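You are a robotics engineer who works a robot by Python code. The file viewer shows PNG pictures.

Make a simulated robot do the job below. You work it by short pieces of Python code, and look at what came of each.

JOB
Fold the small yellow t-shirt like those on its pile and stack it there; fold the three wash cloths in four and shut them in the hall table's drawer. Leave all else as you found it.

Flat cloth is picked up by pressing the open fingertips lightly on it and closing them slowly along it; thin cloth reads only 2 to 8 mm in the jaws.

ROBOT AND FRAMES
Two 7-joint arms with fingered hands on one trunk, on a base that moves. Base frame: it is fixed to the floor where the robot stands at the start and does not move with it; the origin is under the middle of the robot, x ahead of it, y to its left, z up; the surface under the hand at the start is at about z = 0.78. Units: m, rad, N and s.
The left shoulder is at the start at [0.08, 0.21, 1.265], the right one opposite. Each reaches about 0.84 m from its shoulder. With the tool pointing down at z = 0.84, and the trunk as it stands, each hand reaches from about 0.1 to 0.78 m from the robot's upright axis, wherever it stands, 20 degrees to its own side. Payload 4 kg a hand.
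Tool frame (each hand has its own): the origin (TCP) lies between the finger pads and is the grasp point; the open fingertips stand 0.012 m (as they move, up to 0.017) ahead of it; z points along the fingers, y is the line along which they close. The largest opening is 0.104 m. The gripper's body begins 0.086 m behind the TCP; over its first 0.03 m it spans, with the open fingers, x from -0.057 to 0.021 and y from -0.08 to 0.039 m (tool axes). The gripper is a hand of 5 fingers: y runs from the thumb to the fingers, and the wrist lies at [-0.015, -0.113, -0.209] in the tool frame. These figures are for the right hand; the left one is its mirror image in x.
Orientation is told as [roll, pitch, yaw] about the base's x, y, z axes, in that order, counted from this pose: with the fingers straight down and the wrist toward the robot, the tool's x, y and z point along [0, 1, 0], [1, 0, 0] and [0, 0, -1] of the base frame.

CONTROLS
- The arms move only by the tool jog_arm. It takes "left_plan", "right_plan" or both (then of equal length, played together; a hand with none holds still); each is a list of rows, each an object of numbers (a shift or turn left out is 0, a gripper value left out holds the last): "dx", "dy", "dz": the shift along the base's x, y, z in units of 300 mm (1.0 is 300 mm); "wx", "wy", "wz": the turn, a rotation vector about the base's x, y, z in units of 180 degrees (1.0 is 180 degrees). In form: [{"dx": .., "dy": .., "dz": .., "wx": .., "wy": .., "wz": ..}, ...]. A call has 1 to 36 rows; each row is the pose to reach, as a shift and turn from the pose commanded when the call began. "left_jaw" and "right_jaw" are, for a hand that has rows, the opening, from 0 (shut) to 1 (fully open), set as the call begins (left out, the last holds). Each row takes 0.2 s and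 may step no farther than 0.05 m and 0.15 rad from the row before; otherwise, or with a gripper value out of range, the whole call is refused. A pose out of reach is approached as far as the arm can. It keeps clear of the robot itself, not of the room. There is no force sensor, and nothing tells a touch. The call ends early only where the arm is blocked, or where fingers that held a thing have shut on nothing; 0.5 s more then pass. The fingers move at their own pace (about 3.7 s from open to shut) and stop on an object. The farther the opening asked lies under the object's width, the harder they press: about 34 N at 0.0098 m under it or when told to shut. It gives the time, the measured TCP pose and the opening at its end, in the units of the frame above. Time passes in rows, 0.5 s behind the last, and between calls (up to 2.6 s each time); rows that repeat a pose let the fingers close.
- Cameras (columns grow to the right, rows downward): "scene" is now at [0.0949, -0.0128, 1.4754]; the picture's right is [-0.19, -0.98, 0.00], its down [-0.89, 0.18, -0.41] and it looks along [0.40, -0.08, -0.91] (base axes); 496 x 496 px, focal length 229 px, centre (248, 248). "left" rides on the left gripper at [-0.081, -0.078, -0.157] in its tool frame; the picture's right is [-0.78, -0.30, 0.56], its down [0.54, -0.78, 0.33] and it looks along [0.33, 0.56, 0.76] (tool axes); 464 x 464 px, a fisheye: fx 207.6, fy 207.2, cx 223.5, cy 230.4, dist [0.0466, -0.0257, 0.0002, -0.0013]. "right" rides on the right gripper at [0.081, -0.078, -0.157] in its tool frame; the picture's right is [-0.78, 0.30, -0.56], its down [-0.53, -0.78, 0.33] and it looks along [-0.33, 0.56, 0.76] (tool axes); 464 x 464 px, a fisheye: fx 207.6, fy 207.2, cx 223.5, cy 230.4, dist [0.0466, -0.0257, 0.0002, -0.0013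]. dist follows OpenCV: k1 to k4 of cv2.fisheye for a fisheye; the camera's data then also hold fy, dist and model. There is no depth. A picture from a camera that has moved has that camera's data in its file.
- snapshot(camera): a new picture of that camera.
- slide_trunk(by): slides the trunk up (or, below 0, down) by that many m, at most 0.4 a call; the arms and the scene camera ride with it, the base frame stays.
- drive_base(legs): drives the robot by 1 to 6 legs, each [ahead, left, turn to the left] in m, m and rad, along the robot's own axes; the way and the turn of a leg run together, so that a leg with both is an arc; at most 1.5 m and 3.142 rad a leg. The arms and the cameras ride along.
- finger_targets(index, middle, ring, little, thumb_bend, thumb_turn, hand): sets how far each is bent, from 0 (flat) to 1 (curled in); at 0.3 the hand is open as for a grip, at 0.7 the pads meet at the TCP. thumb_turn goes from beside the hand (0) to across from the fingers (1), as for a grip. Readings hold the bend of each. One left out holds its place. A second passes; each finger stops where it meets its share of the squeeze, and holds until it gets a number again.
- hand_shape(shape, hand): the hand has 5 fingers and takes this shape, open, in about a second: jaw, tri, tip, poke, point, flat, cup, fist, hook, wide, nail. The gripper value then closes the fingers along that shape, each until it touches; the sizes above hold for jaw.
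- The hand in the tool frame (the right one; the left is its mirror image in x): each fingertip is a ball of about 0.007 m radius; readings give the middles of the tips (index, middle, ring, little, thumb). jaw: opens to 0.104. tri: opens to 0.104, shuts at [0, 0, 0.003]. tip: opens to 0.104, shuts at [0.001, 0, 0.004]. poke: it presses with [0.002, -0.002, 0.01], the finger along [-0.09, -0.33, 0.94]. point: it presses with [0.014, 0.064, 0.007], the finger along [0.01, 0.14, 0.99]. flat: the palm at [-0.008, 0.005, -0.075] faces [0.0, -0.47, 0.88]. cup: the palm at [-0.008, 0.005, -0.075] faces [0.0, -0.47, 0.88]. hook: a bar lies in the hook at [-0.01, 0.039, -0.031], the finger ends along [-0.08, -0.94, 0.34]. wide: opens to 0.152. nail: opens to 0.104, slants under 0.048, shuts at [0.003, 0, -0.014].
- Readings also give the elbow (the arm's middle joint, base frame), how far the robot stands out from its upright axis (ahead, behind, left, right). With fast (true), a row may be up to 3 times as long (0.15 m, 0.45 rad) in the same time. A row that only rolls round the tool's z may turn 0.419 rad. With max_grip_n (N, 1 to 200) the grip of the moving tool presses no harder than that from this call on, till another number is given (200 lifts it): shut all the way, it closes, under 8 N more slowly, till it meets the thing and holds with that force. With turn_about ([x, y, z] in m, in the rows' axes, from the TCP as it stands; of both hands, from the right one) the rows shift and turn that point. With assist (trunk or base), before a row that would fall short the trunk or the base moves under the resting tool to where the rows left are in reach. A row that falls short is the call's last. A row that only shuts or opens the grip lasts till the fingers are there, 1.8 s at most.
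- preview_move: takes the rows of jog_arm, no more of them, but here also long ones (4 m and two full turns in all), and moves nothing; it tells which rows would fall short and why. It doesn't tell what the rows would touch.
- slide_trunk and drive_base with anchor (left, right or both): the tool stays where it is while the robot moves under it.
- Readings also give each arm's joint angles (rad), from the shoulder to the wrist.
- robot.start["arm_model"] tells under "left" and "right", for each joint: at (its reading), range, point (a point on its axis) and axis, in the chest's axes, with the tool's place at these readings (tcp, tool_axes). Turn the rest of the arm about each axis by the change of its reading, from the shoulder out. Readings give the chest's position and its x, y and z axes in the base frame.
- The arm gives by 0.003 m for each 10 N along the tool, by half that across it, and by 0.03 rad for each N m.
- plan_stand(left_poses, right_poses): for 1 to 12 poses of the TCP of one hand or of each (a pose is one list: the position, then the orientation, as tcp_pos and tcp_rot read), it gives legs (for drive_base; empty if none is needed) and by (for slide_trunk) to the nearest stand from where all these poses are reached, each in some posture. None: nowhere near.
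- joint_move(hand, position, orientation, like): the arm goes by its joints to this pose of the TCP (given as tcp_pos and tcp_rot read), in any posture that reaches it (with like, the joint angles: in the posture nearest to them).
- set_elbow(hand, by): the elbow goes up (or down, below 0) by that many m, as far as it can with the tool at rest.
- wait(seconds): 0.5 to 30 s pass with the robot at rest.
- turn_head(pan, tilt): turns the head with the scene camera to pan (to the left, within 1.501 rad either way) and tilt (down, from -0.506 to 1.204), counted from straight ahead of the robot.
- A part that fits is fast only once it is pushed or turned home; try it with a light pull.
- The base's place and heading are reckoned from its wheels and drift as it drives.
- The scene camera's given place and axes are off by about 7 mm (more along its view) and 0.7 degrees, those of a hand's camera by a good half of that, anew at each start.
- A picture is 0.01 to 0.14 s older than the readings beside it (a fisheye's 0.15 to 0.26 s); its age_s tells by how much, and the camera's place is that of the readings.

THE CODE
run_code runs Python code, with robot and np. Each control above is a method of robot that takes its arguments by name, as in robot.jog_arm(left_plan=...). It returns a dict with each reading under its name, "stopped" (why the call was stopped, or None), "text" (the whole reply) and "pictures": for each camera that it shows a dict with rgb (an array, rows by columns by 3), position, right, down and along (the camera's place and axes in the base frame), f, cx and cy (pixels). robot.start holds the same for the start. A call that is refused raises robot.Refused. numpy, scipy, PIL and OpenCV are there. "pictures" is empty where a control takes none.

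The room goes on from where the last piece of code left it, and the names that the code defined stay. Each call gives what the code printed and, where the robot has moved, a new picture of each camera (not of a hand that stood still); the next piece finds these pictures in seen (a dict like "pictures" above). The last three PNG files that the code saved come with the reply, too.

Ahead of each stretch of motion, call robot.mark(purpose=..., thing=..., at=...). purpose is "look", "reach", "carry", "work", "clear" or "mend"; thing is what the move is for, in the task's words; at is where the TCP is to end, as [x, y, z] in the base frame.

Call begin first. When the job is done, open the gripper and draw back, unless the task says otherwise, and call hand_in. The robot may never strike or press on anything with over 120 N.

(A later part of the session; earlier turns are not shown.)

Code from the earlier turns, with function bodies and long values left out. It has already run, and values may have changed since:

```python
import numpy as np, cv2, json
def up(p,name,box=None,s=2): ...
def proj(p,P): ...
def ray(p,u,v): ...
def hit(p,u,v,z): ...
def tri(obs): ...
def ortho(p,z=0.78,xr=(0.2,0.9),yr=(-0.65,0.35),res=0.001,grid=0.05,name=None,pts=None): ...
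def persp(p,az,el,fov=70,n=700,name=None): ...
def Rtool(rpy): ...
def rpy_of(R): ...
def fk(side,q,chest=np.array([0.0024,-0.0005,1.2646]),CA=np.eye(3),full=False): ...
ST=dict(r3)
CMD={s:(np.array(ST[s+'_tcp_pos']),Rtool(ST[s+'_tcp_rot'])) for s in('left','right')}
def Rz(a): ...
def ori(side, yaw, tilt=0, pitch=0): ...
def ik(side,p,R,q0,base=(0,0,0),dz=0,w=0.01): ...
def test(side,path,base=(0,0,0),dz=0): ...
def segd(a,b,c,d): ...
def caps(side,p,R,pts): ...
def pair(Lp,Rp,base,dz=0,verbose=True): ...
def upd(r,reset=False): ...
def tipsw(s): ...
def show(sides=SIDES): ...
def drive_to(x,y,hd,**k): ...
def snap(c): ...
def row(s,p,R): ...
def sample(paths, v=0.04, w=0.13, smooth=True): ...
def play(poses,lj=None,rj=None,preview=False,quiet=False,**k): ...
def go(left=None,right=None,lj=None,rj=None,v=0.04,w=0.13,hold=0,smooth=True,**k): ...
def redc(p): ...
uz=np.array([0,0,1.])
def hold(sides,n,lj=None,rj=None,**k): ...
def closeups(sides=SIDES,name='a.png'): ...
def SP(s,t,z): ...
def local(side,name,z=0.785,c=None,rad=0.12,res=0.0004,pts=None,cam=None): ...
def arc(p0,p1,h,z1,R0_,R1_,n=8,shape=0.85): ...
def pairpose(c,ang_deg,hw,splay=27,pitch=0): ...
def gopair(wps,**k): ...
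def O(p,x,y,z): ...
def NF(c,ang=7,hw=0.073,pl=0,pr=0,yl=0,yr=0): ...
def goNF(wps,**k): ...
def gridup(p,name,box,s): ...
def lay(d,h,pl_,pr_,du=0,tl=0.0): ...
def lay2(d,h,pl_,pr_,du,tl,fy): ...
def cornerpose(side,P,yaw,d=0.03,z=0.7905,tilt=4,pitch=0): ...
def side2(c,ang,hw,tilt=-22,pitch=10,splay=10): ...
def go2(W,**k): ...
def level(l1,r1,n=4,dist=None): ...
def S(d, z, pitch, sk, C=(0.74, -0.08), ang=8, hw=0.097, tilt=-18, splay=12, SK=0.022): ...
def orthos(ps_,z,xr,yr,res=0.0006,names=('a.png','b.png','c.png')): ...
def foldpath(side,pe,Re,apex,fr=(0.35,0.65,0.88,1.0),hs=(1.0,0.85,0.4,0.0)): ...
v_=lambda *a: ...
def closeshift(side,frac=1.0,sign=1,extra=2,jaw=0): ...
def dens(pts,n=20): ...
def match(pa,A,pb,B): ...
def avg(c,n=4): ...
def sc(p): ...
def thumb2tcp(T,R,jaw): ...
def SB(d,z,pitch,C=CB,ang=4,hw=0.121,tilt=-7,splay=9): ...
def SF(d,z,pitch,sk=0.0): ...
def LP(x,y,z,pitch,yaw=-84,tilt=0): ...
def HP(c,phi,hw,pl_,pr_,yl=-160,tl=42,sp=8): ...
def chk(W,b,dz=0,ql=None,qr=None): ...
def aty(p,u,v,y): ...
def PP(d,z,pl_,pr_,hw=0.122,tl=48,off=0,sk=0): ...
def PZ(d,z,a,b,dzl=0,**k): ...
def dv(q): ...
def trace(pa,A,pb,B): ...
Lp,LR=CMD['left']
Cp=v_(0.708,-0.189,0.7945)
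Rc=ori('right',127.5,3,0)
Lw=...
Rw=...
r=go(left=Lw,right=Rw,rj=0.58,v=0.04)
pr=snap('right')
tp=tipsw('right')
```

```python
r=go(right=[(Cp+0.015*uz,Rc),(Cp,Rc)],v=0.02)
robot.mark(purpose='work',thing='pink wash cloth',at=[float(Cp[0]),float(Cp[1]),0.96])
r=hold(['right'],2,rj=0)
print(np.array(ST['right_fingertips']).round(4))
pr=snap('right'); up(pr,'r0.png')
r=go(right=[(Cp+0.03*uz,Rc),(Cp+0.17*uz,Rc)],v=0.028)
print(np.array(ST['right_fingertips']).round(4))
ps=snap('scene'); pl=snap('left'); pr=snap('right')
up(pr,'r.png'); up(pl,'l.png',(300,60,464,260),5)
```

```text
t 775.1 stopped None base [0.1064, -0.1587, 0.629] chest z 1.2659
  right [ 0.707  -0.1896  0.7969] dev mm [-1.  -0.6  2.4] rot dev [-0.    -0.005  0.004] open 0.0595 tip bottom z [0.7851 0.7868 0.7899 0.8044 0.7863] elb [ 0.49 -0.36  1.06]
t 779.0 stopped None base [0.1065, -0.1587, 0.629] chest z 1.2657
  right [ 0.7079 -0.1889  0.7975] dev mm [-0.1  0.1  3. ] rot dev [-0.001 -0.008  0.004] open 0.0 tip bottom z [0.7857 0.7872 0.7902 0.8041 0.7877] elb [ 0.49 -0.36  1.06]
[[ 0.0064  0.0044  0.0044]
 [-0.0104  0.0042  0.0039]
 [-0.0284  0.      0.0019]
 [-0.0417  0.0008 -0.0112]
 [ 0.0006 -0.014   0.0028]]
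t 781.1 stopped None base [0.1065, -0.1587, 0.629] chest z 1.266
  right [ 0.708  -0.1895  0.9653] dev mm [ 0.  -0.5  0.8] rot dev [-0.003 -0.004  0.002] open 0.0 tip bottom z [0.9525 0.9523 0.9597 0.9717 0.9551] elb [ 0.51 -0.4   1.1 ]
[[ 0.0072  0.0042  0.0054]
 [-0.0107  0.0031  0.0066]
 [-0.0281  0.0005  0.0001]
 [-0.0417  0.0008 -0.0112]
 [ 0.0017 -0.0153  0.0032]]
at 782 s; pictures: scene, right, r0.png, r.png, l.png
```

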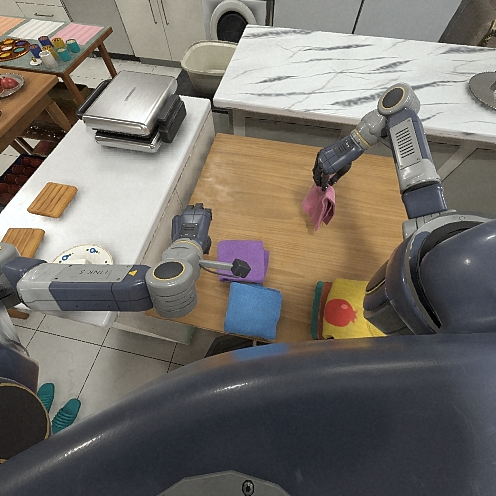

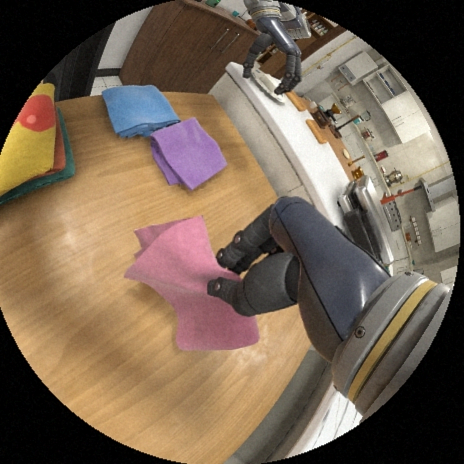

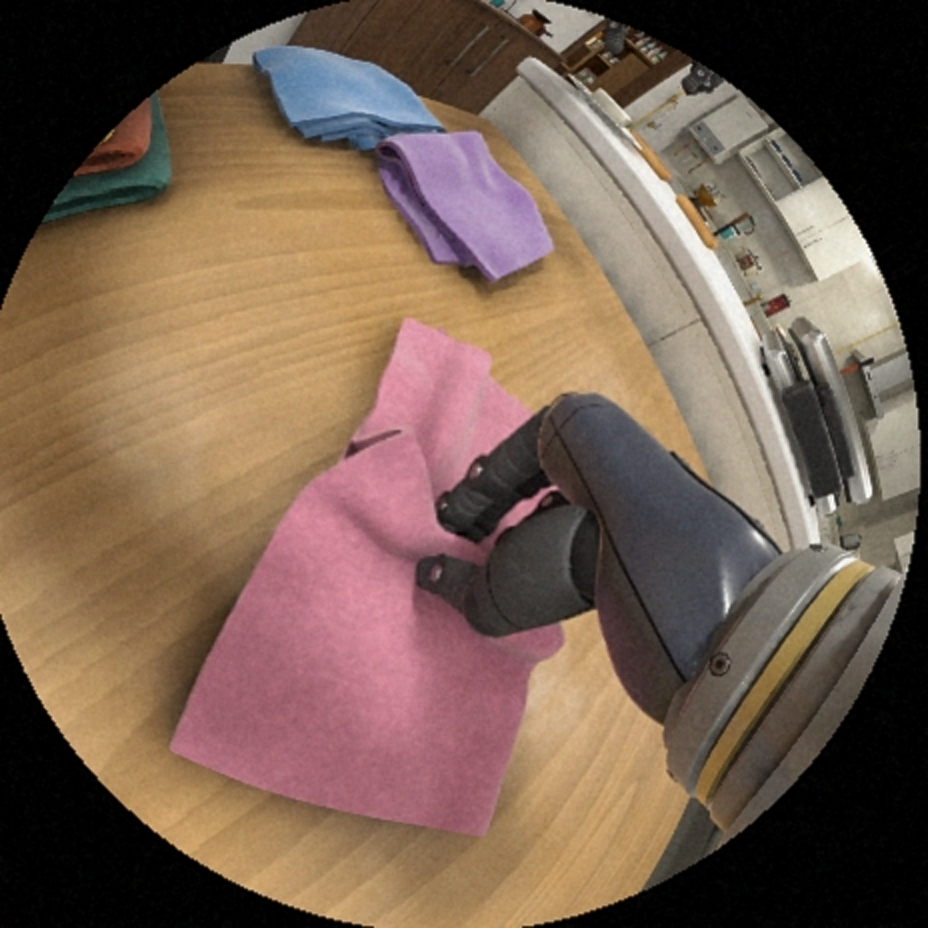

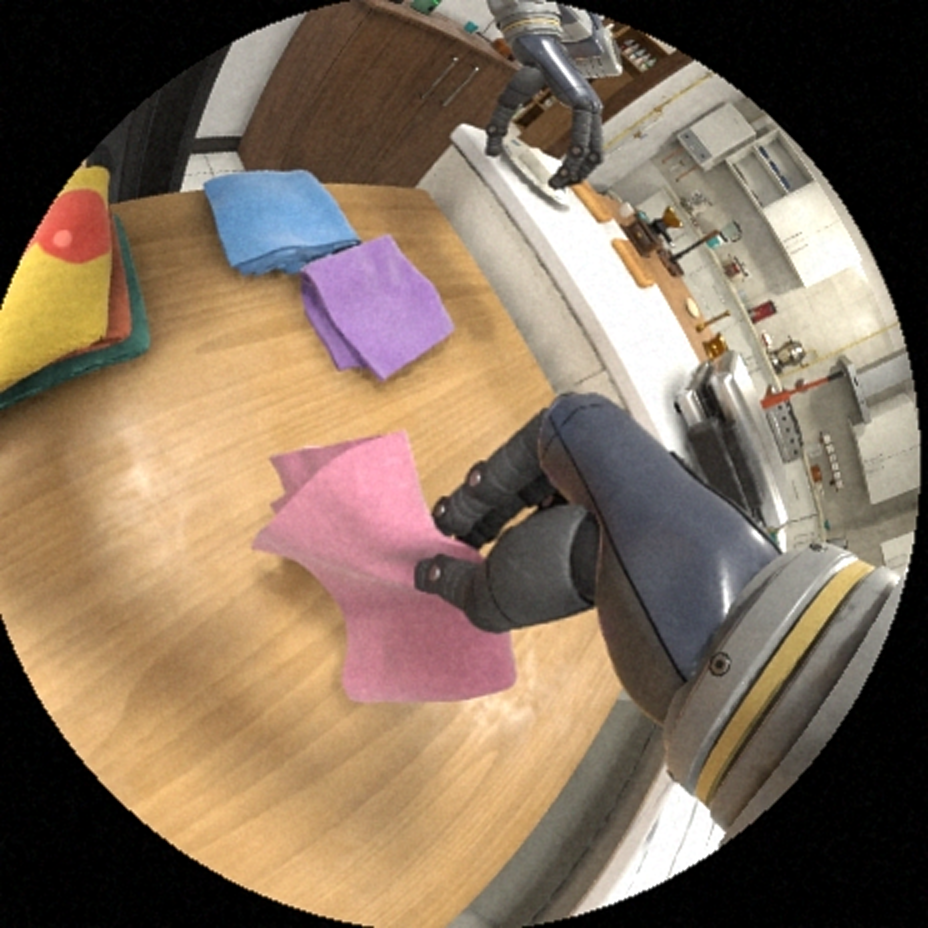

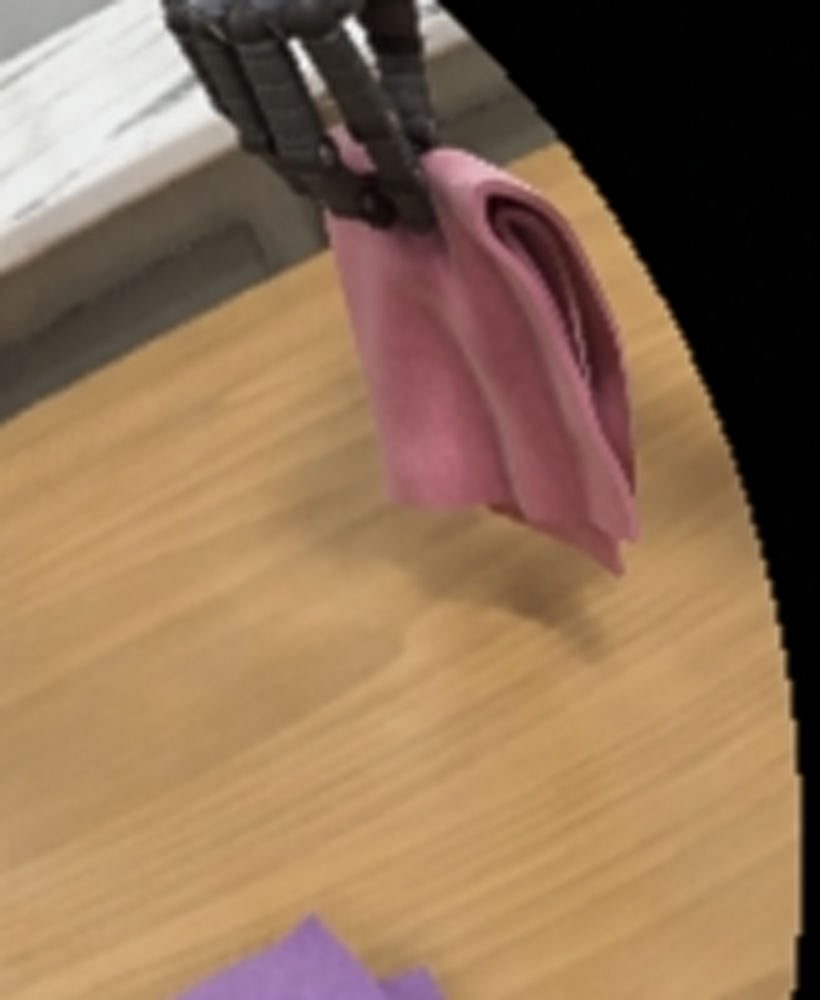

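```python
names=[k for k,v in list(globals().items()) if isinstance(v,dict) and 'rgb' in v]
cover=[]
G=np.array([[x,y,0] for x in np.linspace(-0.7,-0.1,7) for y in np.linspace(-0.85,-0.05,9)])
for k in names:
    p=globals()[k]; uv=proj(p,G); H,W=p['rgb'].shape[:2]
    ok=(uv[:,0]>0)&(uv[:,0]<W)&(uv[:,1]>0)&(uv[:,1]<H)
    if p.get('model')=='fisheye': ok&=np.hypot(uv[:,0]-228,uv[:,1]-231)<228
    # not hidden by table
    o=np.array(p['position']); t=(o[2]-0.78)/(o[2]-0); X=o+(G-o)*t
    ok&=X[:,0]<0.27
    cover.append((ok.mean().round(2),k,np.round(p['position'],2)))
print(sorted(cover,key=lambda c:-c[0])[:10],len(names))
S_=sc(ps)
print('slippers',hit(S_,65,418,0.02),hit(S_,45,400,0.02),hit(S_,75,400,0.02))
```

```text
[(np.float64(0.4), 'sc1', array([ 0.11, -0.01,  1.49])), (np.float64(0.33), 'ps0', array([ 0.2 , -0.12,  1.48])), (np.float64(0.33), 'ps', array([ 0.2 , -0.12,  1.48])), (np.float64(0.33), 'ps2', array([ 0.19, -0.13,  1.48])), (np.float64(0.33), 'S_', array([ 0.19, -0.13,  1.48])), (np.float64(0.33), 'p4', array([ 0.2 , -0.12,  1.48])), (np.float64(0.05), 'pr', array([ 0.68, -0.31,  1.12])), (np.float64(0.0), 'pl', array([ 0.33, -0.06,  1.12])), (np.float64(0.0), 'p0', array([ 0.58, -0.43,  1.07])), (np.float64(0.0), 'pl0', array([0.44, 0.14, 1.11]))] 15
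slippers [-0.35458391  0.69231792  0.02      ] [-0.32379417  0.84547294  0.02      ] [-0.2722173   0.69362492  0.02      ]
at 782 s; pictures: none, as the robot has not moved
```

```python
def camfrom(side,p,R,tmpl):
    q=dict(tmpl); P0=np.array(ST[side+'_tcp_pos']); R1=Rtool(ST[side+'_tcp_rot'])
    M=R@R1.T
    q['position']=p+M@(np.array(tmpl['position'])-P0)
    for k in('right','down','along'): q[k]=M@np.array(tmpl[k])
    return q
pq=camfrom('left',v_(0.573,-0.153,1.085),ori('left',-123,48,0),pl)
for nm,uv in [('heater near',(570,132)),('heater back',(560,70)),('wall',(600,25)),('wall2',(555,75)),('carpet',(575,150)),('floor edge',(650,25)),('floor edge',(750,105)),('floor edge',(700,65)),('lowtable',(497,270))]:
    print(nm,hit(pq,uv[0]/2,uv[1]/2,0.0 if nm!='lowtable' else 0.45).round(2))
for nm,uv in [('cabinet',(243,165)),('wall base',(190,152)),('black',(185,190))]:
    print(nm,hit(pr,uv[0]/2,uv[1]/2,0.0).round(2))
```

```text
heater near [-0.33 -1.56  0.  ]
heater back [-0.68 -1.57  0.  ]
wall [-0.76 -1.22  0.  ]
wall2 [-0.67 -1.61  0.  ]
carpet [-0.23 -1.54  0.  ]
floor edge [-0.61 -0.95  0.  ]
floor edge [-0.15 -0.63  0.  ]
floor edge [-0.35 -0.78  0.  ]
lowtable [ 0.34 -1.47  0.45]
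cabinet [-0.84  0.32  0.  ]
wall base [-0.93  0.1   0.  ]
black [-0.67  0.05  0.  ]
at 782 s; pictures: none, as the robot has not moved
```

```python
ax=Rz(6)@v_(1,0,0); ay=Rz(6)@v_(0,1,0)
H0=v_(0.256,-0.20,0.70)
def key(pitch):
    K={}
    K['left']=[('hand',H0,ori('left',6,0,pitch)),('half',H0-0.14*ax,ori('left',6,0,pitch)),('open',H0-0.28*ax,ori('left',6,0,pitch)),
      ('blue',v_(0.335,-0.10,0.80),ori('left',6,2,0)),('purp',v_(0.47,-0.01,0.80),ori('left',16,2,0)),('purp90',v_(0.47,-0.01,0.80),ori('left',-74,2,0)),
      ('in1',v_(0.10,-0.14,0.68),ori('left',6,2,0)),('in2',v_(0.20,-0.14,0.68),ori('left',6,2,0))]
    K['right']=[('r0',v_(0.13,-0.12,0.95),ori('right',96,3,0)),('r1',v_(0.13,-0.12,0.80),ori('right',96,3,8)),('r2',v_(0.15,-0.27,0.69),ori('right',96,3,30))]
    return K
for b in [(-0.24,-0.38,6),(-0.24,-0.32,6),(-0.3,-0.32,6)]:
  for dz in (0,-0.12,-0.2):
    out=[]
    for s,K in key(40).items():
        q=np.array([-0.31,0.24,-0.18,2.1,-0.25,-1.7,0.38]) if s=='left' else np.array(ST[s+'_joint angles'])
        for nm,p,R in K:
            q2,e,a,pts=ik(s,p,R,q,b,dz); out.append('%s:%s'%(nm,'ok(%.1f,%.1f)'%(q2[3],q2[5]) if e<0.002 and a<0.02 else 'X%.3f'%e))
    print(b,dz,' '.join(out))
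```

```text
(-0.24, -0.38, 6) 0 hand:ok(0.9,0.5) half:ok(1.1,0.6) open:ok(1.1,-1.5) blue:ok(1.1,-0.9) purp:X0.011 purp90:X0.063 in1:ok(1.5,-0.5) in2:ok(1.3,-0.6) r0:ok(1.3,-1.2) r1:ok(1.0,-0.7) r2:ok(0.6,-1.0)
(-0.24, -0.38, 6) -0.12 hand:ok(1.5,-0.4) half:ok(1.7,-1.0) open:ok(1.7,-1.5) blue:ok(1.4,-1.3) purp:ok(0.5,-0.9) purp90:X0.043 in1:ok(1.9,-0.9) in2:ok(1.7,-1.0) r0:ok(1.3,-1.4) r1:ok(1.3,-1.0) r2:ok(1.2,-1.1)
(-0.24, -0.38, 6) -0.2 hand:ok(1.7,-0.3) half:ok(2.0,-0.8) open:ok(2.0,-1.6) blue:ok(1.5,-1.5) purp:ok(0.6,-1.1) purp90:X0.037 in1:ok(2.2,-1.2) in2:ok(1.9,-1.3) r0:ok(1.3,-1.5) r1:ok(1.4,-1.2) r2:ok(1.5,-1.1)
(-0.24, -0.32, 6) 0 hand:ok(0.8,0.6) half:ok(1.1,-1.1) open:ok(1.0,-1.6) blue:ok(1.2,-1.0) purp:X0.004 purp90:X0.054 in1:ok(1.5,-0.6) in2:ok(1.2,-0.7) r0:ok(1.5,-1.3) r1:ok(1.2,-0.9) r2:ok(0.7,-1.1)
(-0.24, -0.32, 6) -0.12 hand:ok(1.4,-0.5) half:ok(1.6,-1.0) open:ok(1.6,-1.6) blue:ok(1.4,-1.3) purp:ok(0.6,-1.0) purp90:X0.034 in1:ok(1.9,-1.0) in2:ok(1.7,-1.0) r0:ok(1.5,-1.5) r1:ok(1.5,-1.1) r2:ok(1.3,-1.3)
(-0.24, -0.32, 6) -0.2 hand:ok(1.7,-0.6) half:ok(1.9,-1.0) open:ok(1.9,-1.6) blue:ok(1.5,-1.6) purp:ok(0.7,-1.2) purp90:X0.028 in1:ok(2.2,-1.3) in2:ok(1.9,-1.3) r0:ok(1.5,-1.6) r1:ok(1.6,-1.3) r2:ok(1.5,-1.3)
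(-0.3, -0.32, 6) 0 hand:ok(0.6,-0.8) half:ok(1.0,-0.9) open:ok(1.1,-1.3) blue:ok(0.8,-0.9) purp:X0.044 purp90:X0.085 in1:ok(1.4,-0.6) in2:ok(1.0,-0.6) r0:ok(1.3,-1.2) r1:ok(1.0,-0.8) r2:ok(0.2,-1.2)
(-0.3, -0.32, 6) -0.12 hand:ok(1.2,-0.5) half:ok(1.5,-0.8) open:ok(1.6,-1.3) blue:ok(1.1,-1.2) purp:X0.014 purp90:X0.062 in1:ok(1.8,-1.0) in2:ok(1.5,-1.0) r0:ok(1.3,-1.4) r1:ok(1.3,-1.1) r2:ok(1.0,-1.2)
(-0.3, -0.32, 6) -0.2 hand:ok(1.5,-0.5) half:ok(1.8,-0.8) open:ok(1.9,-1.4) blue:ok(1.2,-1.4) purp:X0.006 purp90:X0.054 in1:ok(2.0,-1.3) in2:ok(1.7,-1.3) r0:ok(1.3,-1.5) r1:ok(1.4,-1.2) r2:ok(1.3,-1.3)
at 782 s; pictures: none, as the robot has not moved
```

```python
robot.mark(purpose='carry',thing='pink wash cloth',at=[0.26,-0.6,1.07])
Rp,RR=CMD['right']
r=go(right=[(Rp+v_(-0.005,0.01,0.05),RR),(Rp+v_(-0.025,0.03,0.11),RR)],v=0.035)
r=drive_to(-0.24,-0.33,6)
base=[ST['robot x, y, heading'][0],ST['robot x, y, heading'][1],np.degrees(ST['robot x, y, heading'][2])]
ps=snap('scene'); pl=snap('left'); pr=snap('right')
up(ps,'s.png'); up(pl,'l.png'); up(pr,'r.png')
```

```text
t 783.5 stopped None base [0.1064, -0.1587, 0.629] chest z 1.2655
  right [ 0.6834 -0.1598  1.0748] dev mm [ 0.4 -0.8  0.3] rot dev [-0.003 -0.004  0.002] open 0.0 tip bottom z [1.062  1.0618 1.0692 1.0812 1.0646] elb [ 0.54 -0.43  1.18]
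t 786.6 stopped None base [-0.2372, -0.3269, 0.096] chest z 1.2656
  left [ 0.1525 -0.2986  1.0008] dev mm [0. 0. 0.] rot dev [0. 0. 0.] open 0.0602 tip bottom z [1.0037 1.0046 1.008  1.0186 0.9768] elb [0.05 0.04 1.14]
  right [ 0.2607 -0.6167  1.0746] dev mm [0. 0. 0.] rot dev [0. 0. 0.] open 0.0 tip bottom z [1.0629 1.0625 1.069  1.081  1.0634] elb [ 0.   -0.78  1.18]
at 787 s; pictures: scene, right, left, s.png, l.png, r.png
```

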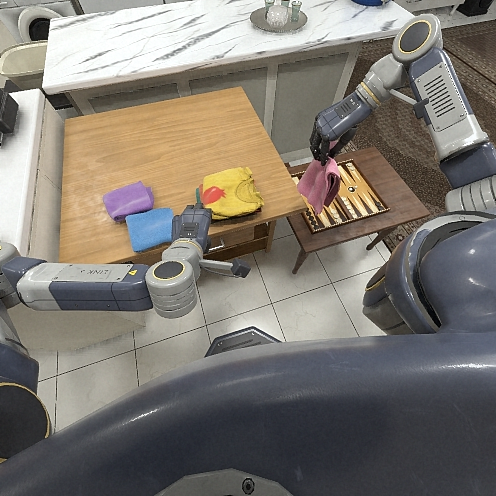

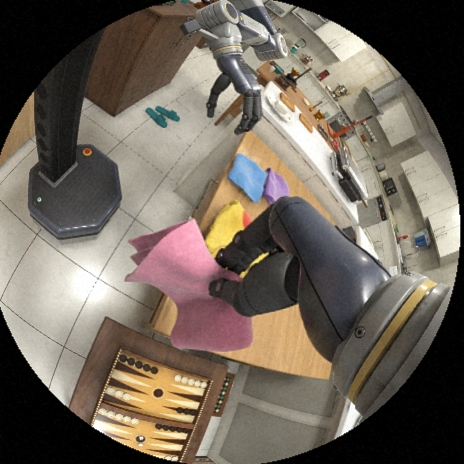

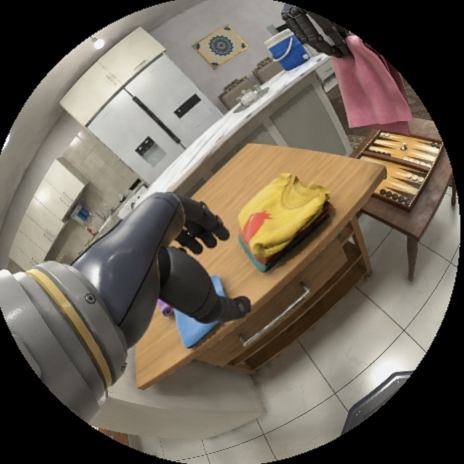

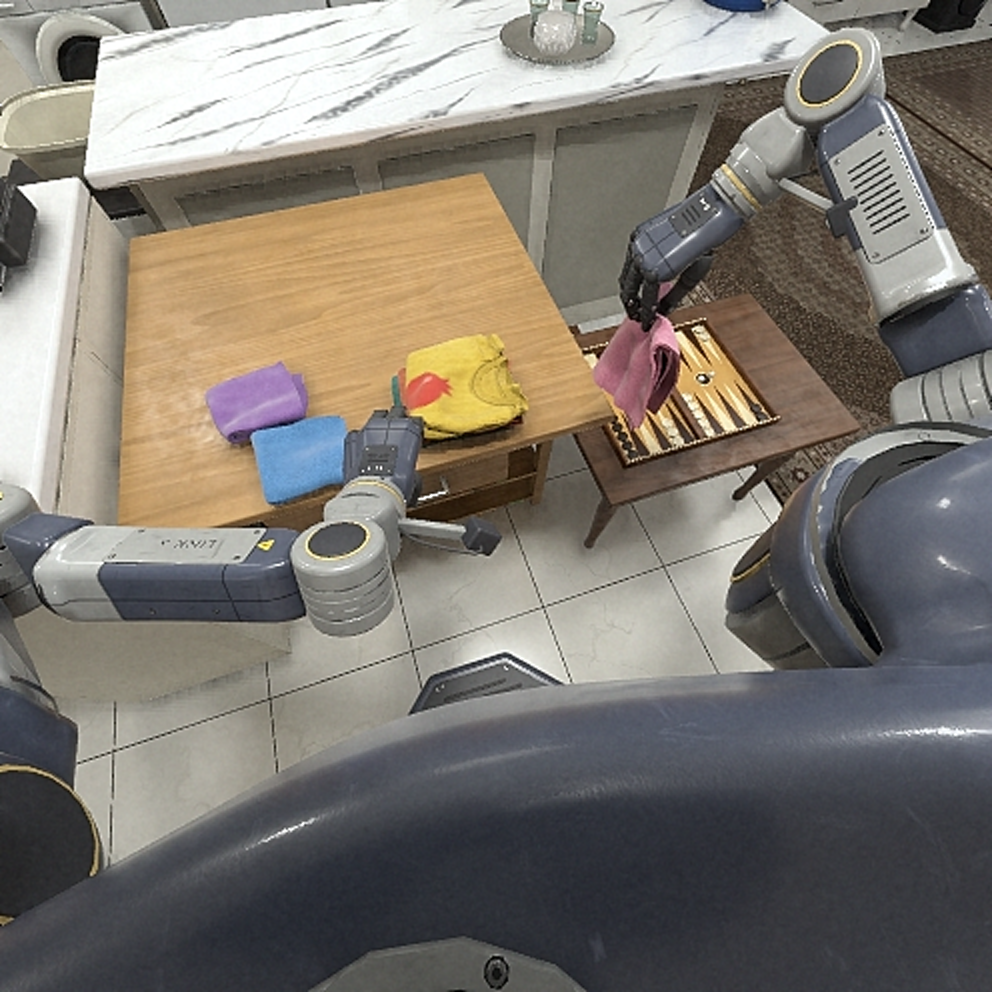

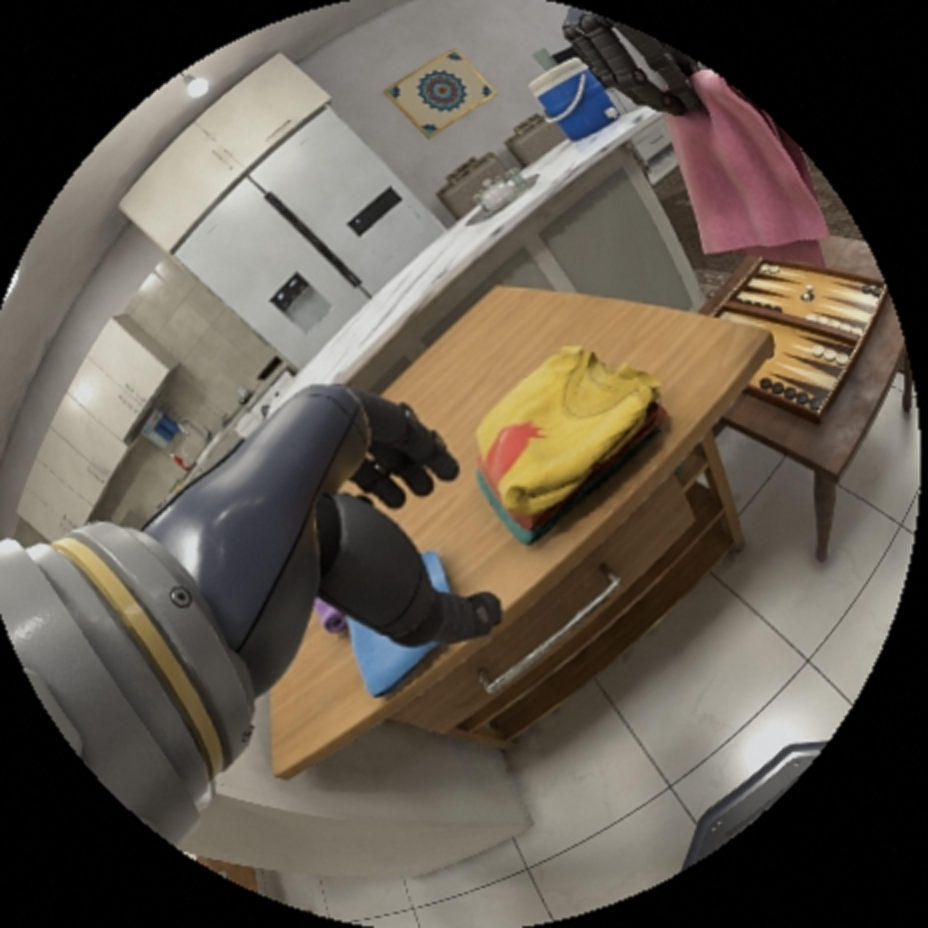

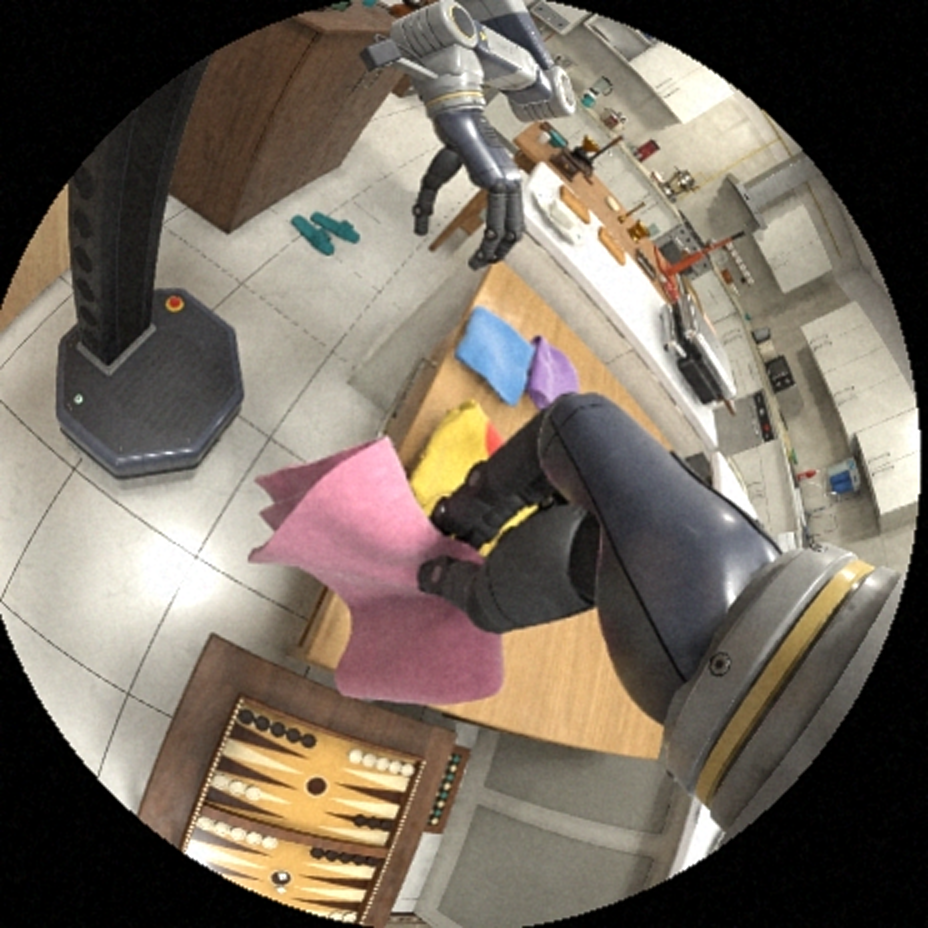

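```python
pl=avg('left',3); ps=avg('scene',3); S_=sc(ps)
gridup(pl,'l.png',(180,200,380,390),5)
gridup(ps,'s.png',(195,205,285,265),10)
ortho(pl,0.78,(0.1,0.7),(-0.7,0.25),0.001,0.05,'o.png')
print(pl['position'],ps['position'])
```

```text
[ 0.0097 -0.3548  1.1179] [-0.1373 -0.3362  1.4791]
at 789 s; pictures: l.png, s.png, o.png
```

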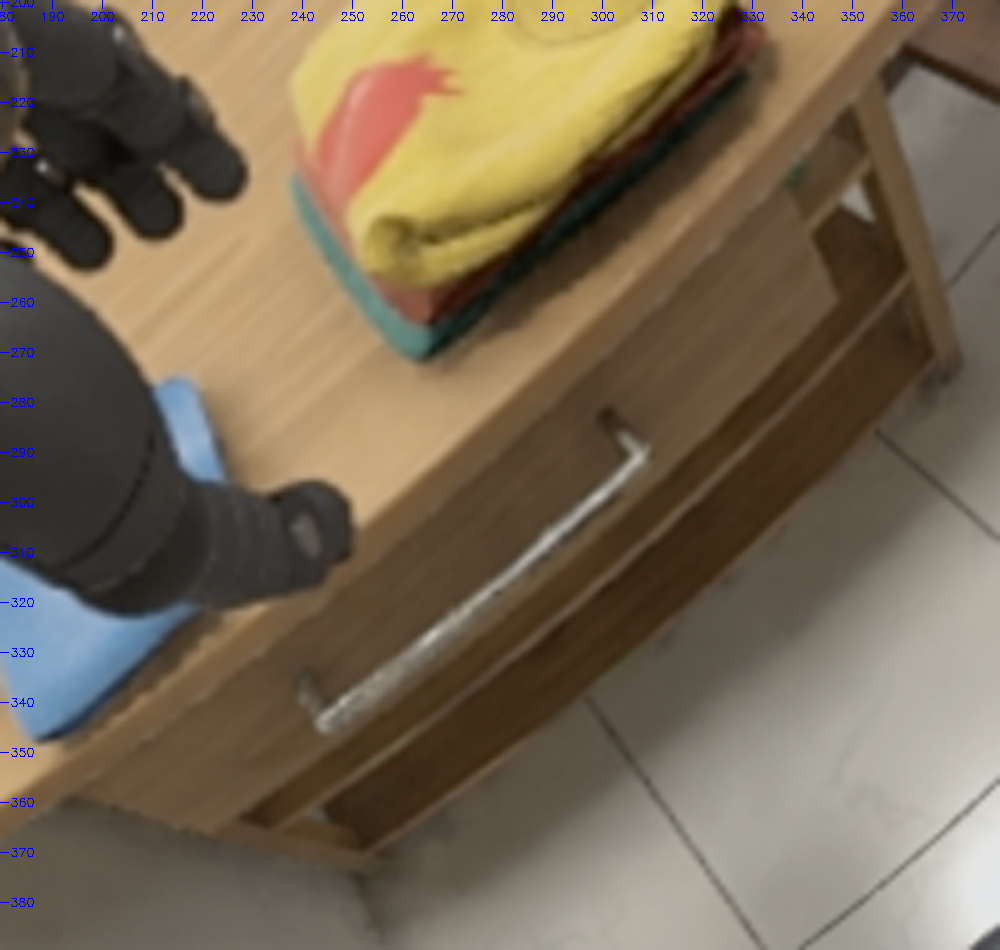

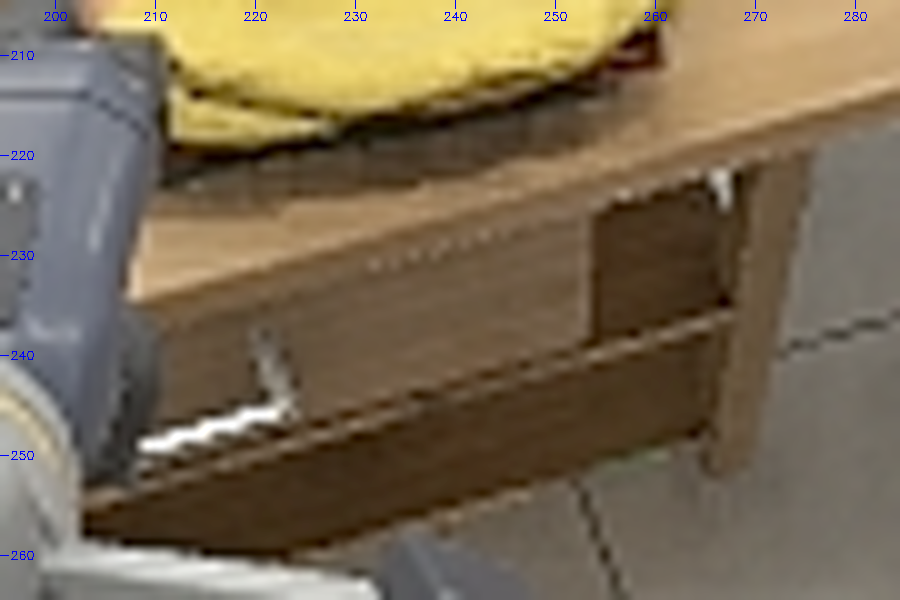

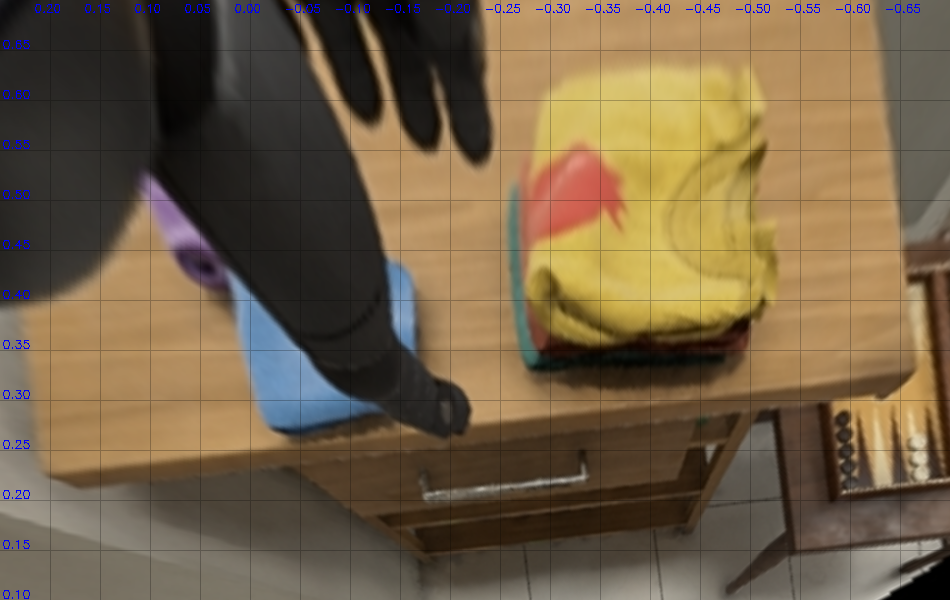

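```python
plA=pl; psA=ps
robot.mark(purpose='reach',thing="hall table's drawer",at=[0.26,-0.21,0.70])
r=robot.slide_trunk(by=-0.12); upd(r,True); show()
Lp,LR=CMD['left']; Rp,RR=CMD['right']
Lw=[(v_(0.135,-0.25,0.83),ori('left',0,0,35)),(v_(0.15,-0.215,0.765),ori('left',6,0,45))]
Rw=[(Rp+v_(-0.04,0.015,0.015),RR),(v_(0.16,-0.58,0.98),RR)]
r=go(left=Lw,right=Rw,preview=True)
r=go(left=Lw,right=Rw,lj=0.36,v=0.035)
pl=avg('left',3); ps=avg('scene',3); S_=sc(ps)
up(pl,'l.png'); up(ps,'s.png')
```

```text
t 790.9 stopped None base [-0.2371, -0.3268, 0.096] chest z 1.1459
  left [ 0.1524 -0.2982  0.8817] dev mm [0. 0. 0.] rot dev [0. 0. 0.] open 0.0602 tip bottom z [0.8846 0.8855 0.8889 0.8995 0.8577] elb [0.05 0.04 1.02]
  right [ 0.2603 -0.6161  0.9553] dev mm [0. 0. 0.] rot dev [0. 0. 0.] open 0.0 tip bottom z [0.9436 0.9432 0.9497 0.9617 0.9441] elb [ 0.   -0.78  1.06]
5 rows: every row is in reach
left fingertips at the last pose, as now bent (base frame): [[0.179, -0.219, 0.787], [0.178, -0.202, 0.787], [0.174, -0.185, 0.791], [0.163, -0.173, 0.797], [0.125, -0.218, 0.735]]
right fingertips at the last pose, as now bent (base frame): [[0.153, -0.578, 0.975], [0.171, -0.575, 0.974], [0.188, -0.577, 0.981], [0.202, -0.574, 0.994], [0.164, -0.595, 0.976]]
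t 792.6 stopped None base [-0.2371, -0.3268, 0.096] chest z 1.1459
  left [ 0.1497 -0.2152  0.7639] dev mm [-0.3 -0.2 -1.1] rot dev [ 0.003 -0.005 -0.007] open 0.0379 tip bottom z [0.7708 0.7726 0.7754 0.7856 0.7351] elb [-0.01  0.05  0.95]
  right [ 0.1602 -0.5797  0.9798] dev mm [ 0.2  0.3 -0.2] rot dev [ 0.    -0.002 -0.002] open 0.0 tip bottom z [0.9681 0.9677 0.9743 0.9863 0.9686] elb [-0.07 -0.8   1.06]
at 794 s; pictures: scene, right, left, l.png, s.png
```

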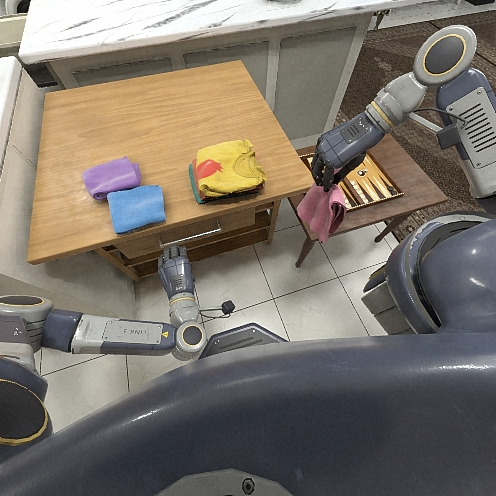

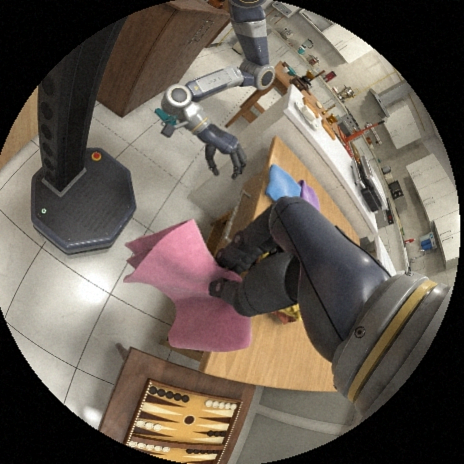

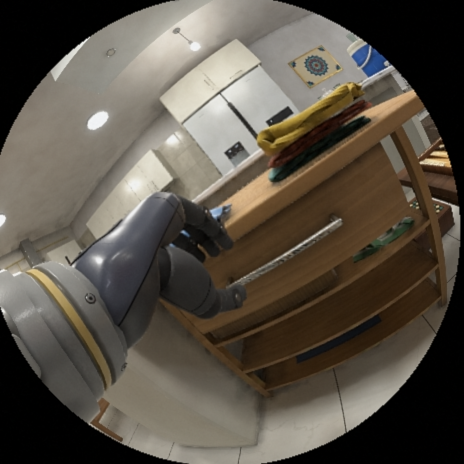

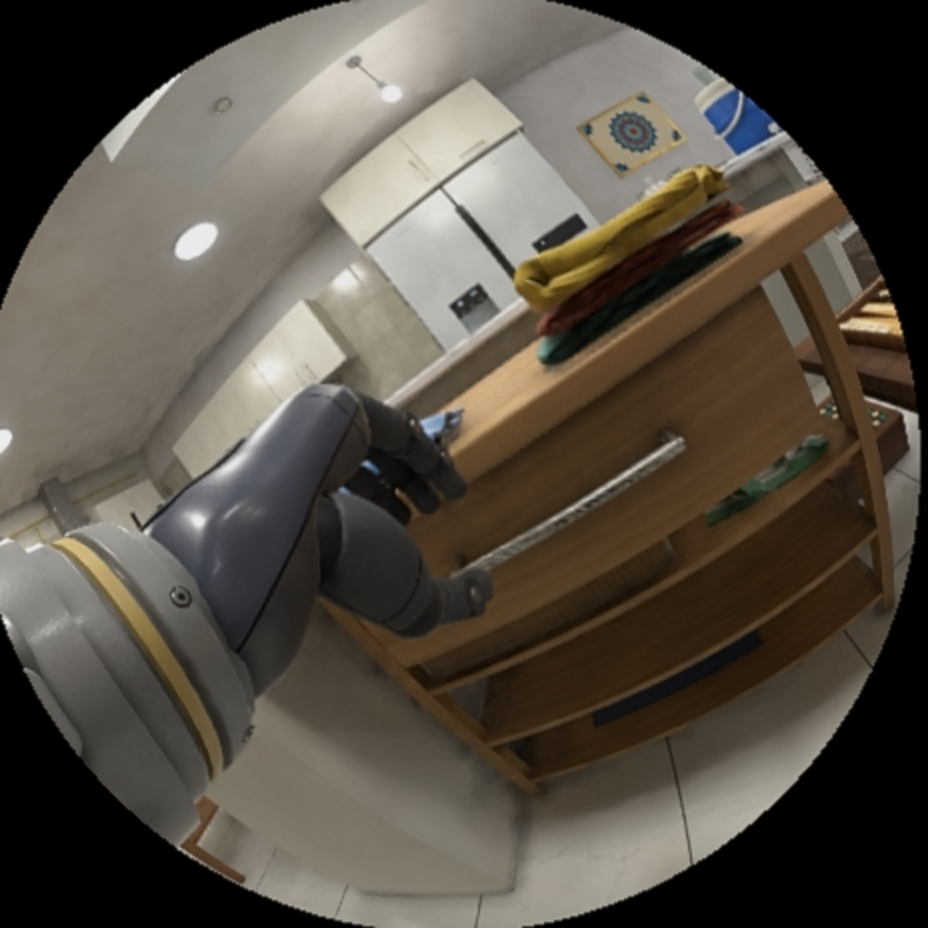

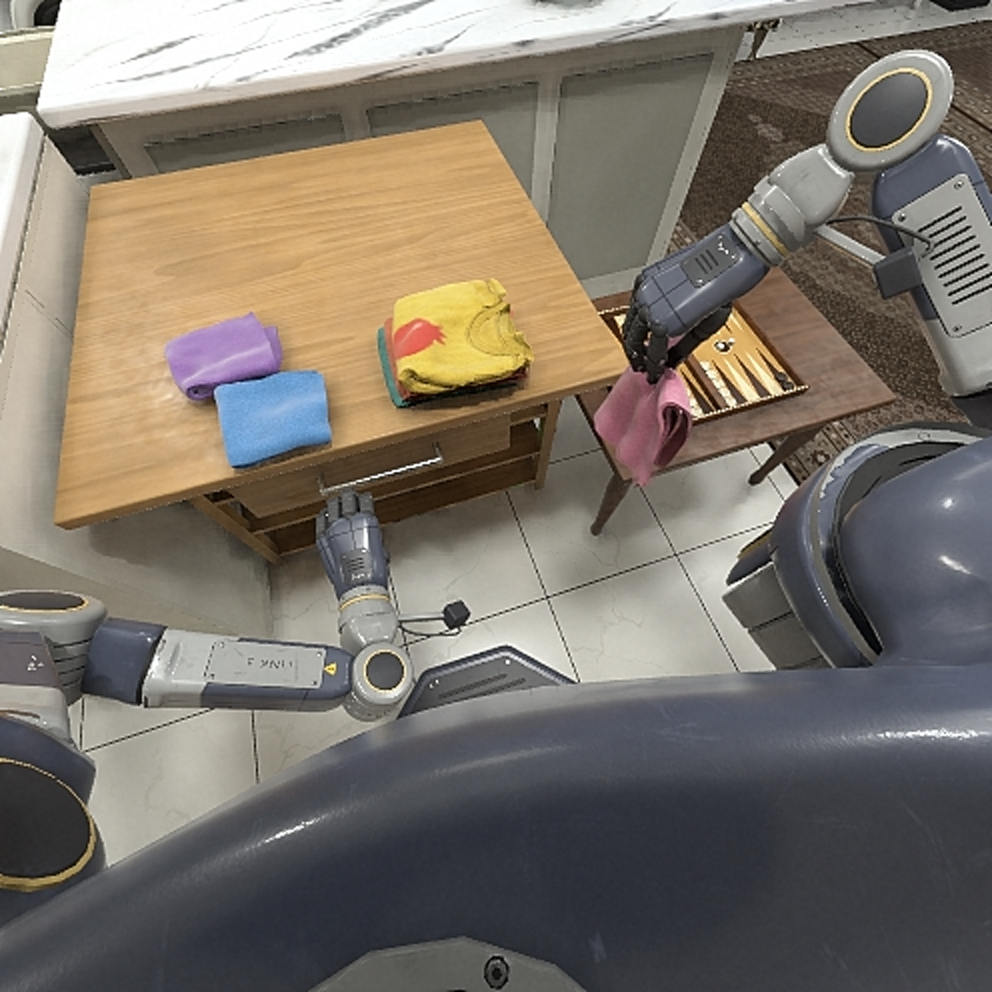

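```python
gridup(pl,'l.png',(190,130,430,350),4)
gridup(ps,'s.png',(100,195,270,270),6)
print('bar R',tri([(plA,307.5,290.5),(pl,340,221.5)]),tri([(S_,220.5,229.5),(pl,340,221.5)]))
print('post R',tri([(plA,301,283),(pl,335,218)]))
print('post L',tri([(plA,240,335),(pl,230.5,280)]))
print('front BR',tri([(plA,347,259.5),(pl,411,207)]),'front BL',tri([(plA,219,366.5),(pl,203,333)]))
match(pl,[(245,281),(270,267),(300,247),(330,228)],plA,[(244.5,344),(262,329.5),(285,311),(307.5,290.5)])
print('table edge top'); match(pl,[(250,217),(290,190),(330,162),(380,127)],plA,[(200,342),(225,323),(255,303),(290,272),(320,243),(350,212)])
```

```text
bar R (array([ 0.27898801, -0.32900304,  0.69272092]), [0.0007, 0.0007]) (array([ 0.26925567, -0.33142875,  0.69664614]), [0.0023, 0.0023])
post R (array([ 0.31075896, -0.32642107,  0.68820237]), [0.0009, 0.0009])
post L (array([ 0.28202832, -0.12721937,  0.69500127]), [0.0002, 0.0002])
front BR (array([ 0.3183841 , -0.45951085,  0.62467685]), [0.0008, 0.0008]) front BL (array([0.27616314, 0.01852788, 0.60982503]), [0.0025, 0.0025])
(245, 281) [253.7 336.4] [ 0.259 -0.161  0.692] [0.0004, 0.0004]
(270, 267) [268.1 324.6] [ 0.267 -0.206  0.69 ] [0.0005, 0.0005]
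(300, 247) [286.2 309.9] [ 0.27  -0.262  0.694] [0.0004, 0.0004]
(330, 228) [302.8 294.8] [ 0.278 -0.313  0.692] [0.0006, 0.0006]
table edge top
(250, 217) [253.4 304.1] [ 0.283 -0.222  0.769] [0.0004, 0.0004]
(290, 190) [278.9 281.8] [ 0.293 -0.293  0.768] [0.0009, 0.0009]
(330, 162) [302.6 259.8] [ 0.299 -0.363  0.769] [0.0006, 0.0006]
(380, 127) [335.8 226.7] [ 0.309 -0.465  0.769] [0.0009, 0.0009]
at 794 s; pictures: l.png, s.png
```

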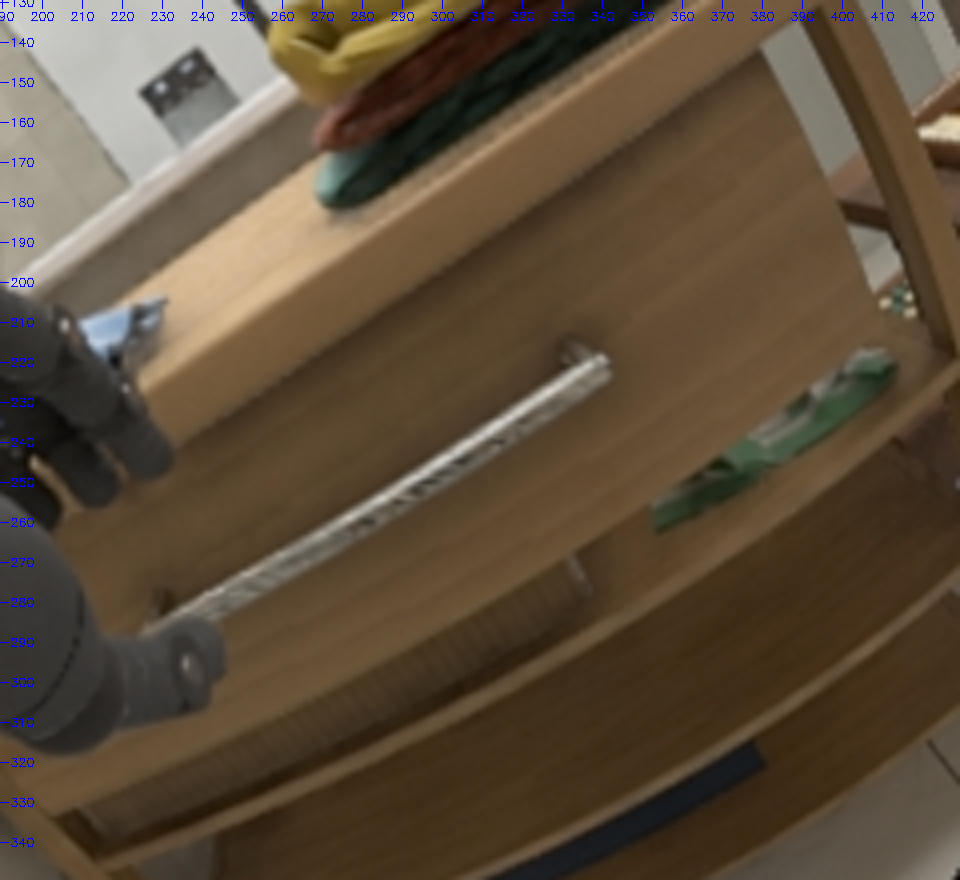

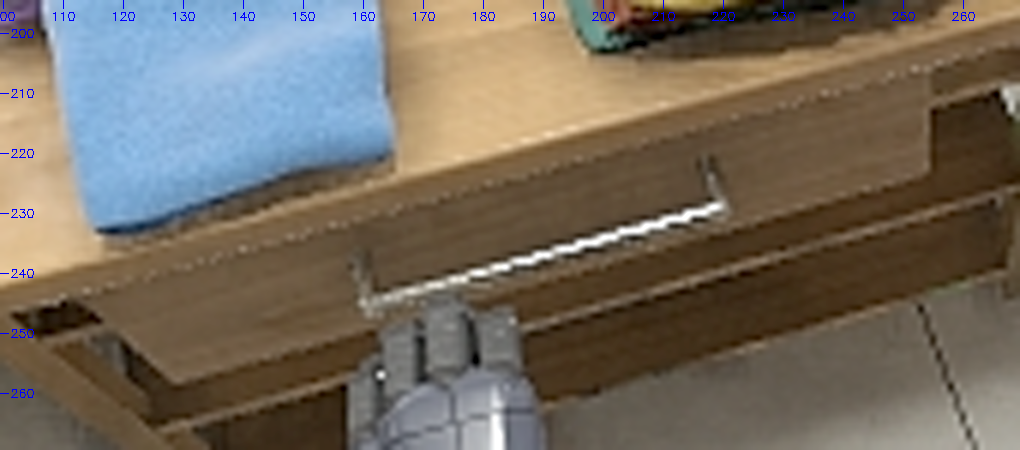

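```python
TH=6.4; ax=Rz(TH)@v_(1,0,0); ay=Rz(TH)@v_(0,1,0)
Rh=ori('left',TH,0,52)
BAR=v_(0.2692,-0.238,0.692)
Hg=BAR+0.002*Rh[:,2]
Lw=[(Hg-0.07*Rh[:,2],Rh),(Hg-0.035*Rh[:,2],Rh)]
r=go(left=Lw+[(Hg,Rh),(Hg-0.14*ax,Rh),(Hg-0.28*ax,Rh)],preview=True)
r=go(left=Lw,lj=0.28,v=0.03)
pl2=avg('left',3); gridup(pl2,'l.png',(170,130,430,370),4)
match(pl2,[(245,281)],plA,[(244.5,344),(262,329.5),(285,311),(307.5,290.5)])
print(proj(pl2,[BAR,v_(0.279,-0.329,0.6927),v_(0.259,-0.161,0.692)]))
```

```text
12 rows: left hand would fall short: row 11, 12 (row 11: joint 3, 6 at its end (1 is at the shoulder); short by 0.036 m and 0.0 rad; another posture of the arm reaches the last pose; with assist the robot looks for a place from which the rows are in reach)
left fingertips at the last pose, as now bent (base frame): [[0.012, -0.274, 0.707], [0.01, -0.257, 0.708], [0.005, -0.24, 0.71], [-0.004, -0.226, 0.72], [-0.022, -0.271, 0.667]]
t 797.1 stopped None base [-0.2371, -0.3268, 0.096] chest z 1.1459
  left [ 0.2437 -0.2414  0.7116] dev mm [ 0.3 -0.5 -0.7] rot dev [ 0.003 -0.001  0.003] open 0.0269 tip bottom z [0.7187 0.7196 0.7219 0.7307 0.6848] elb [-0.01 -0.    0.92]
(245, 281) [277.7 316.8] [ 0.274 -0.233  0.683] [0.0002, 0.0002]
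[[242.18366145 275.00191197]
 [319.20983126 227.57024671]
 [189.45265193 303.96627374]]
at 797 s; pictures: scene, left, l.png
```

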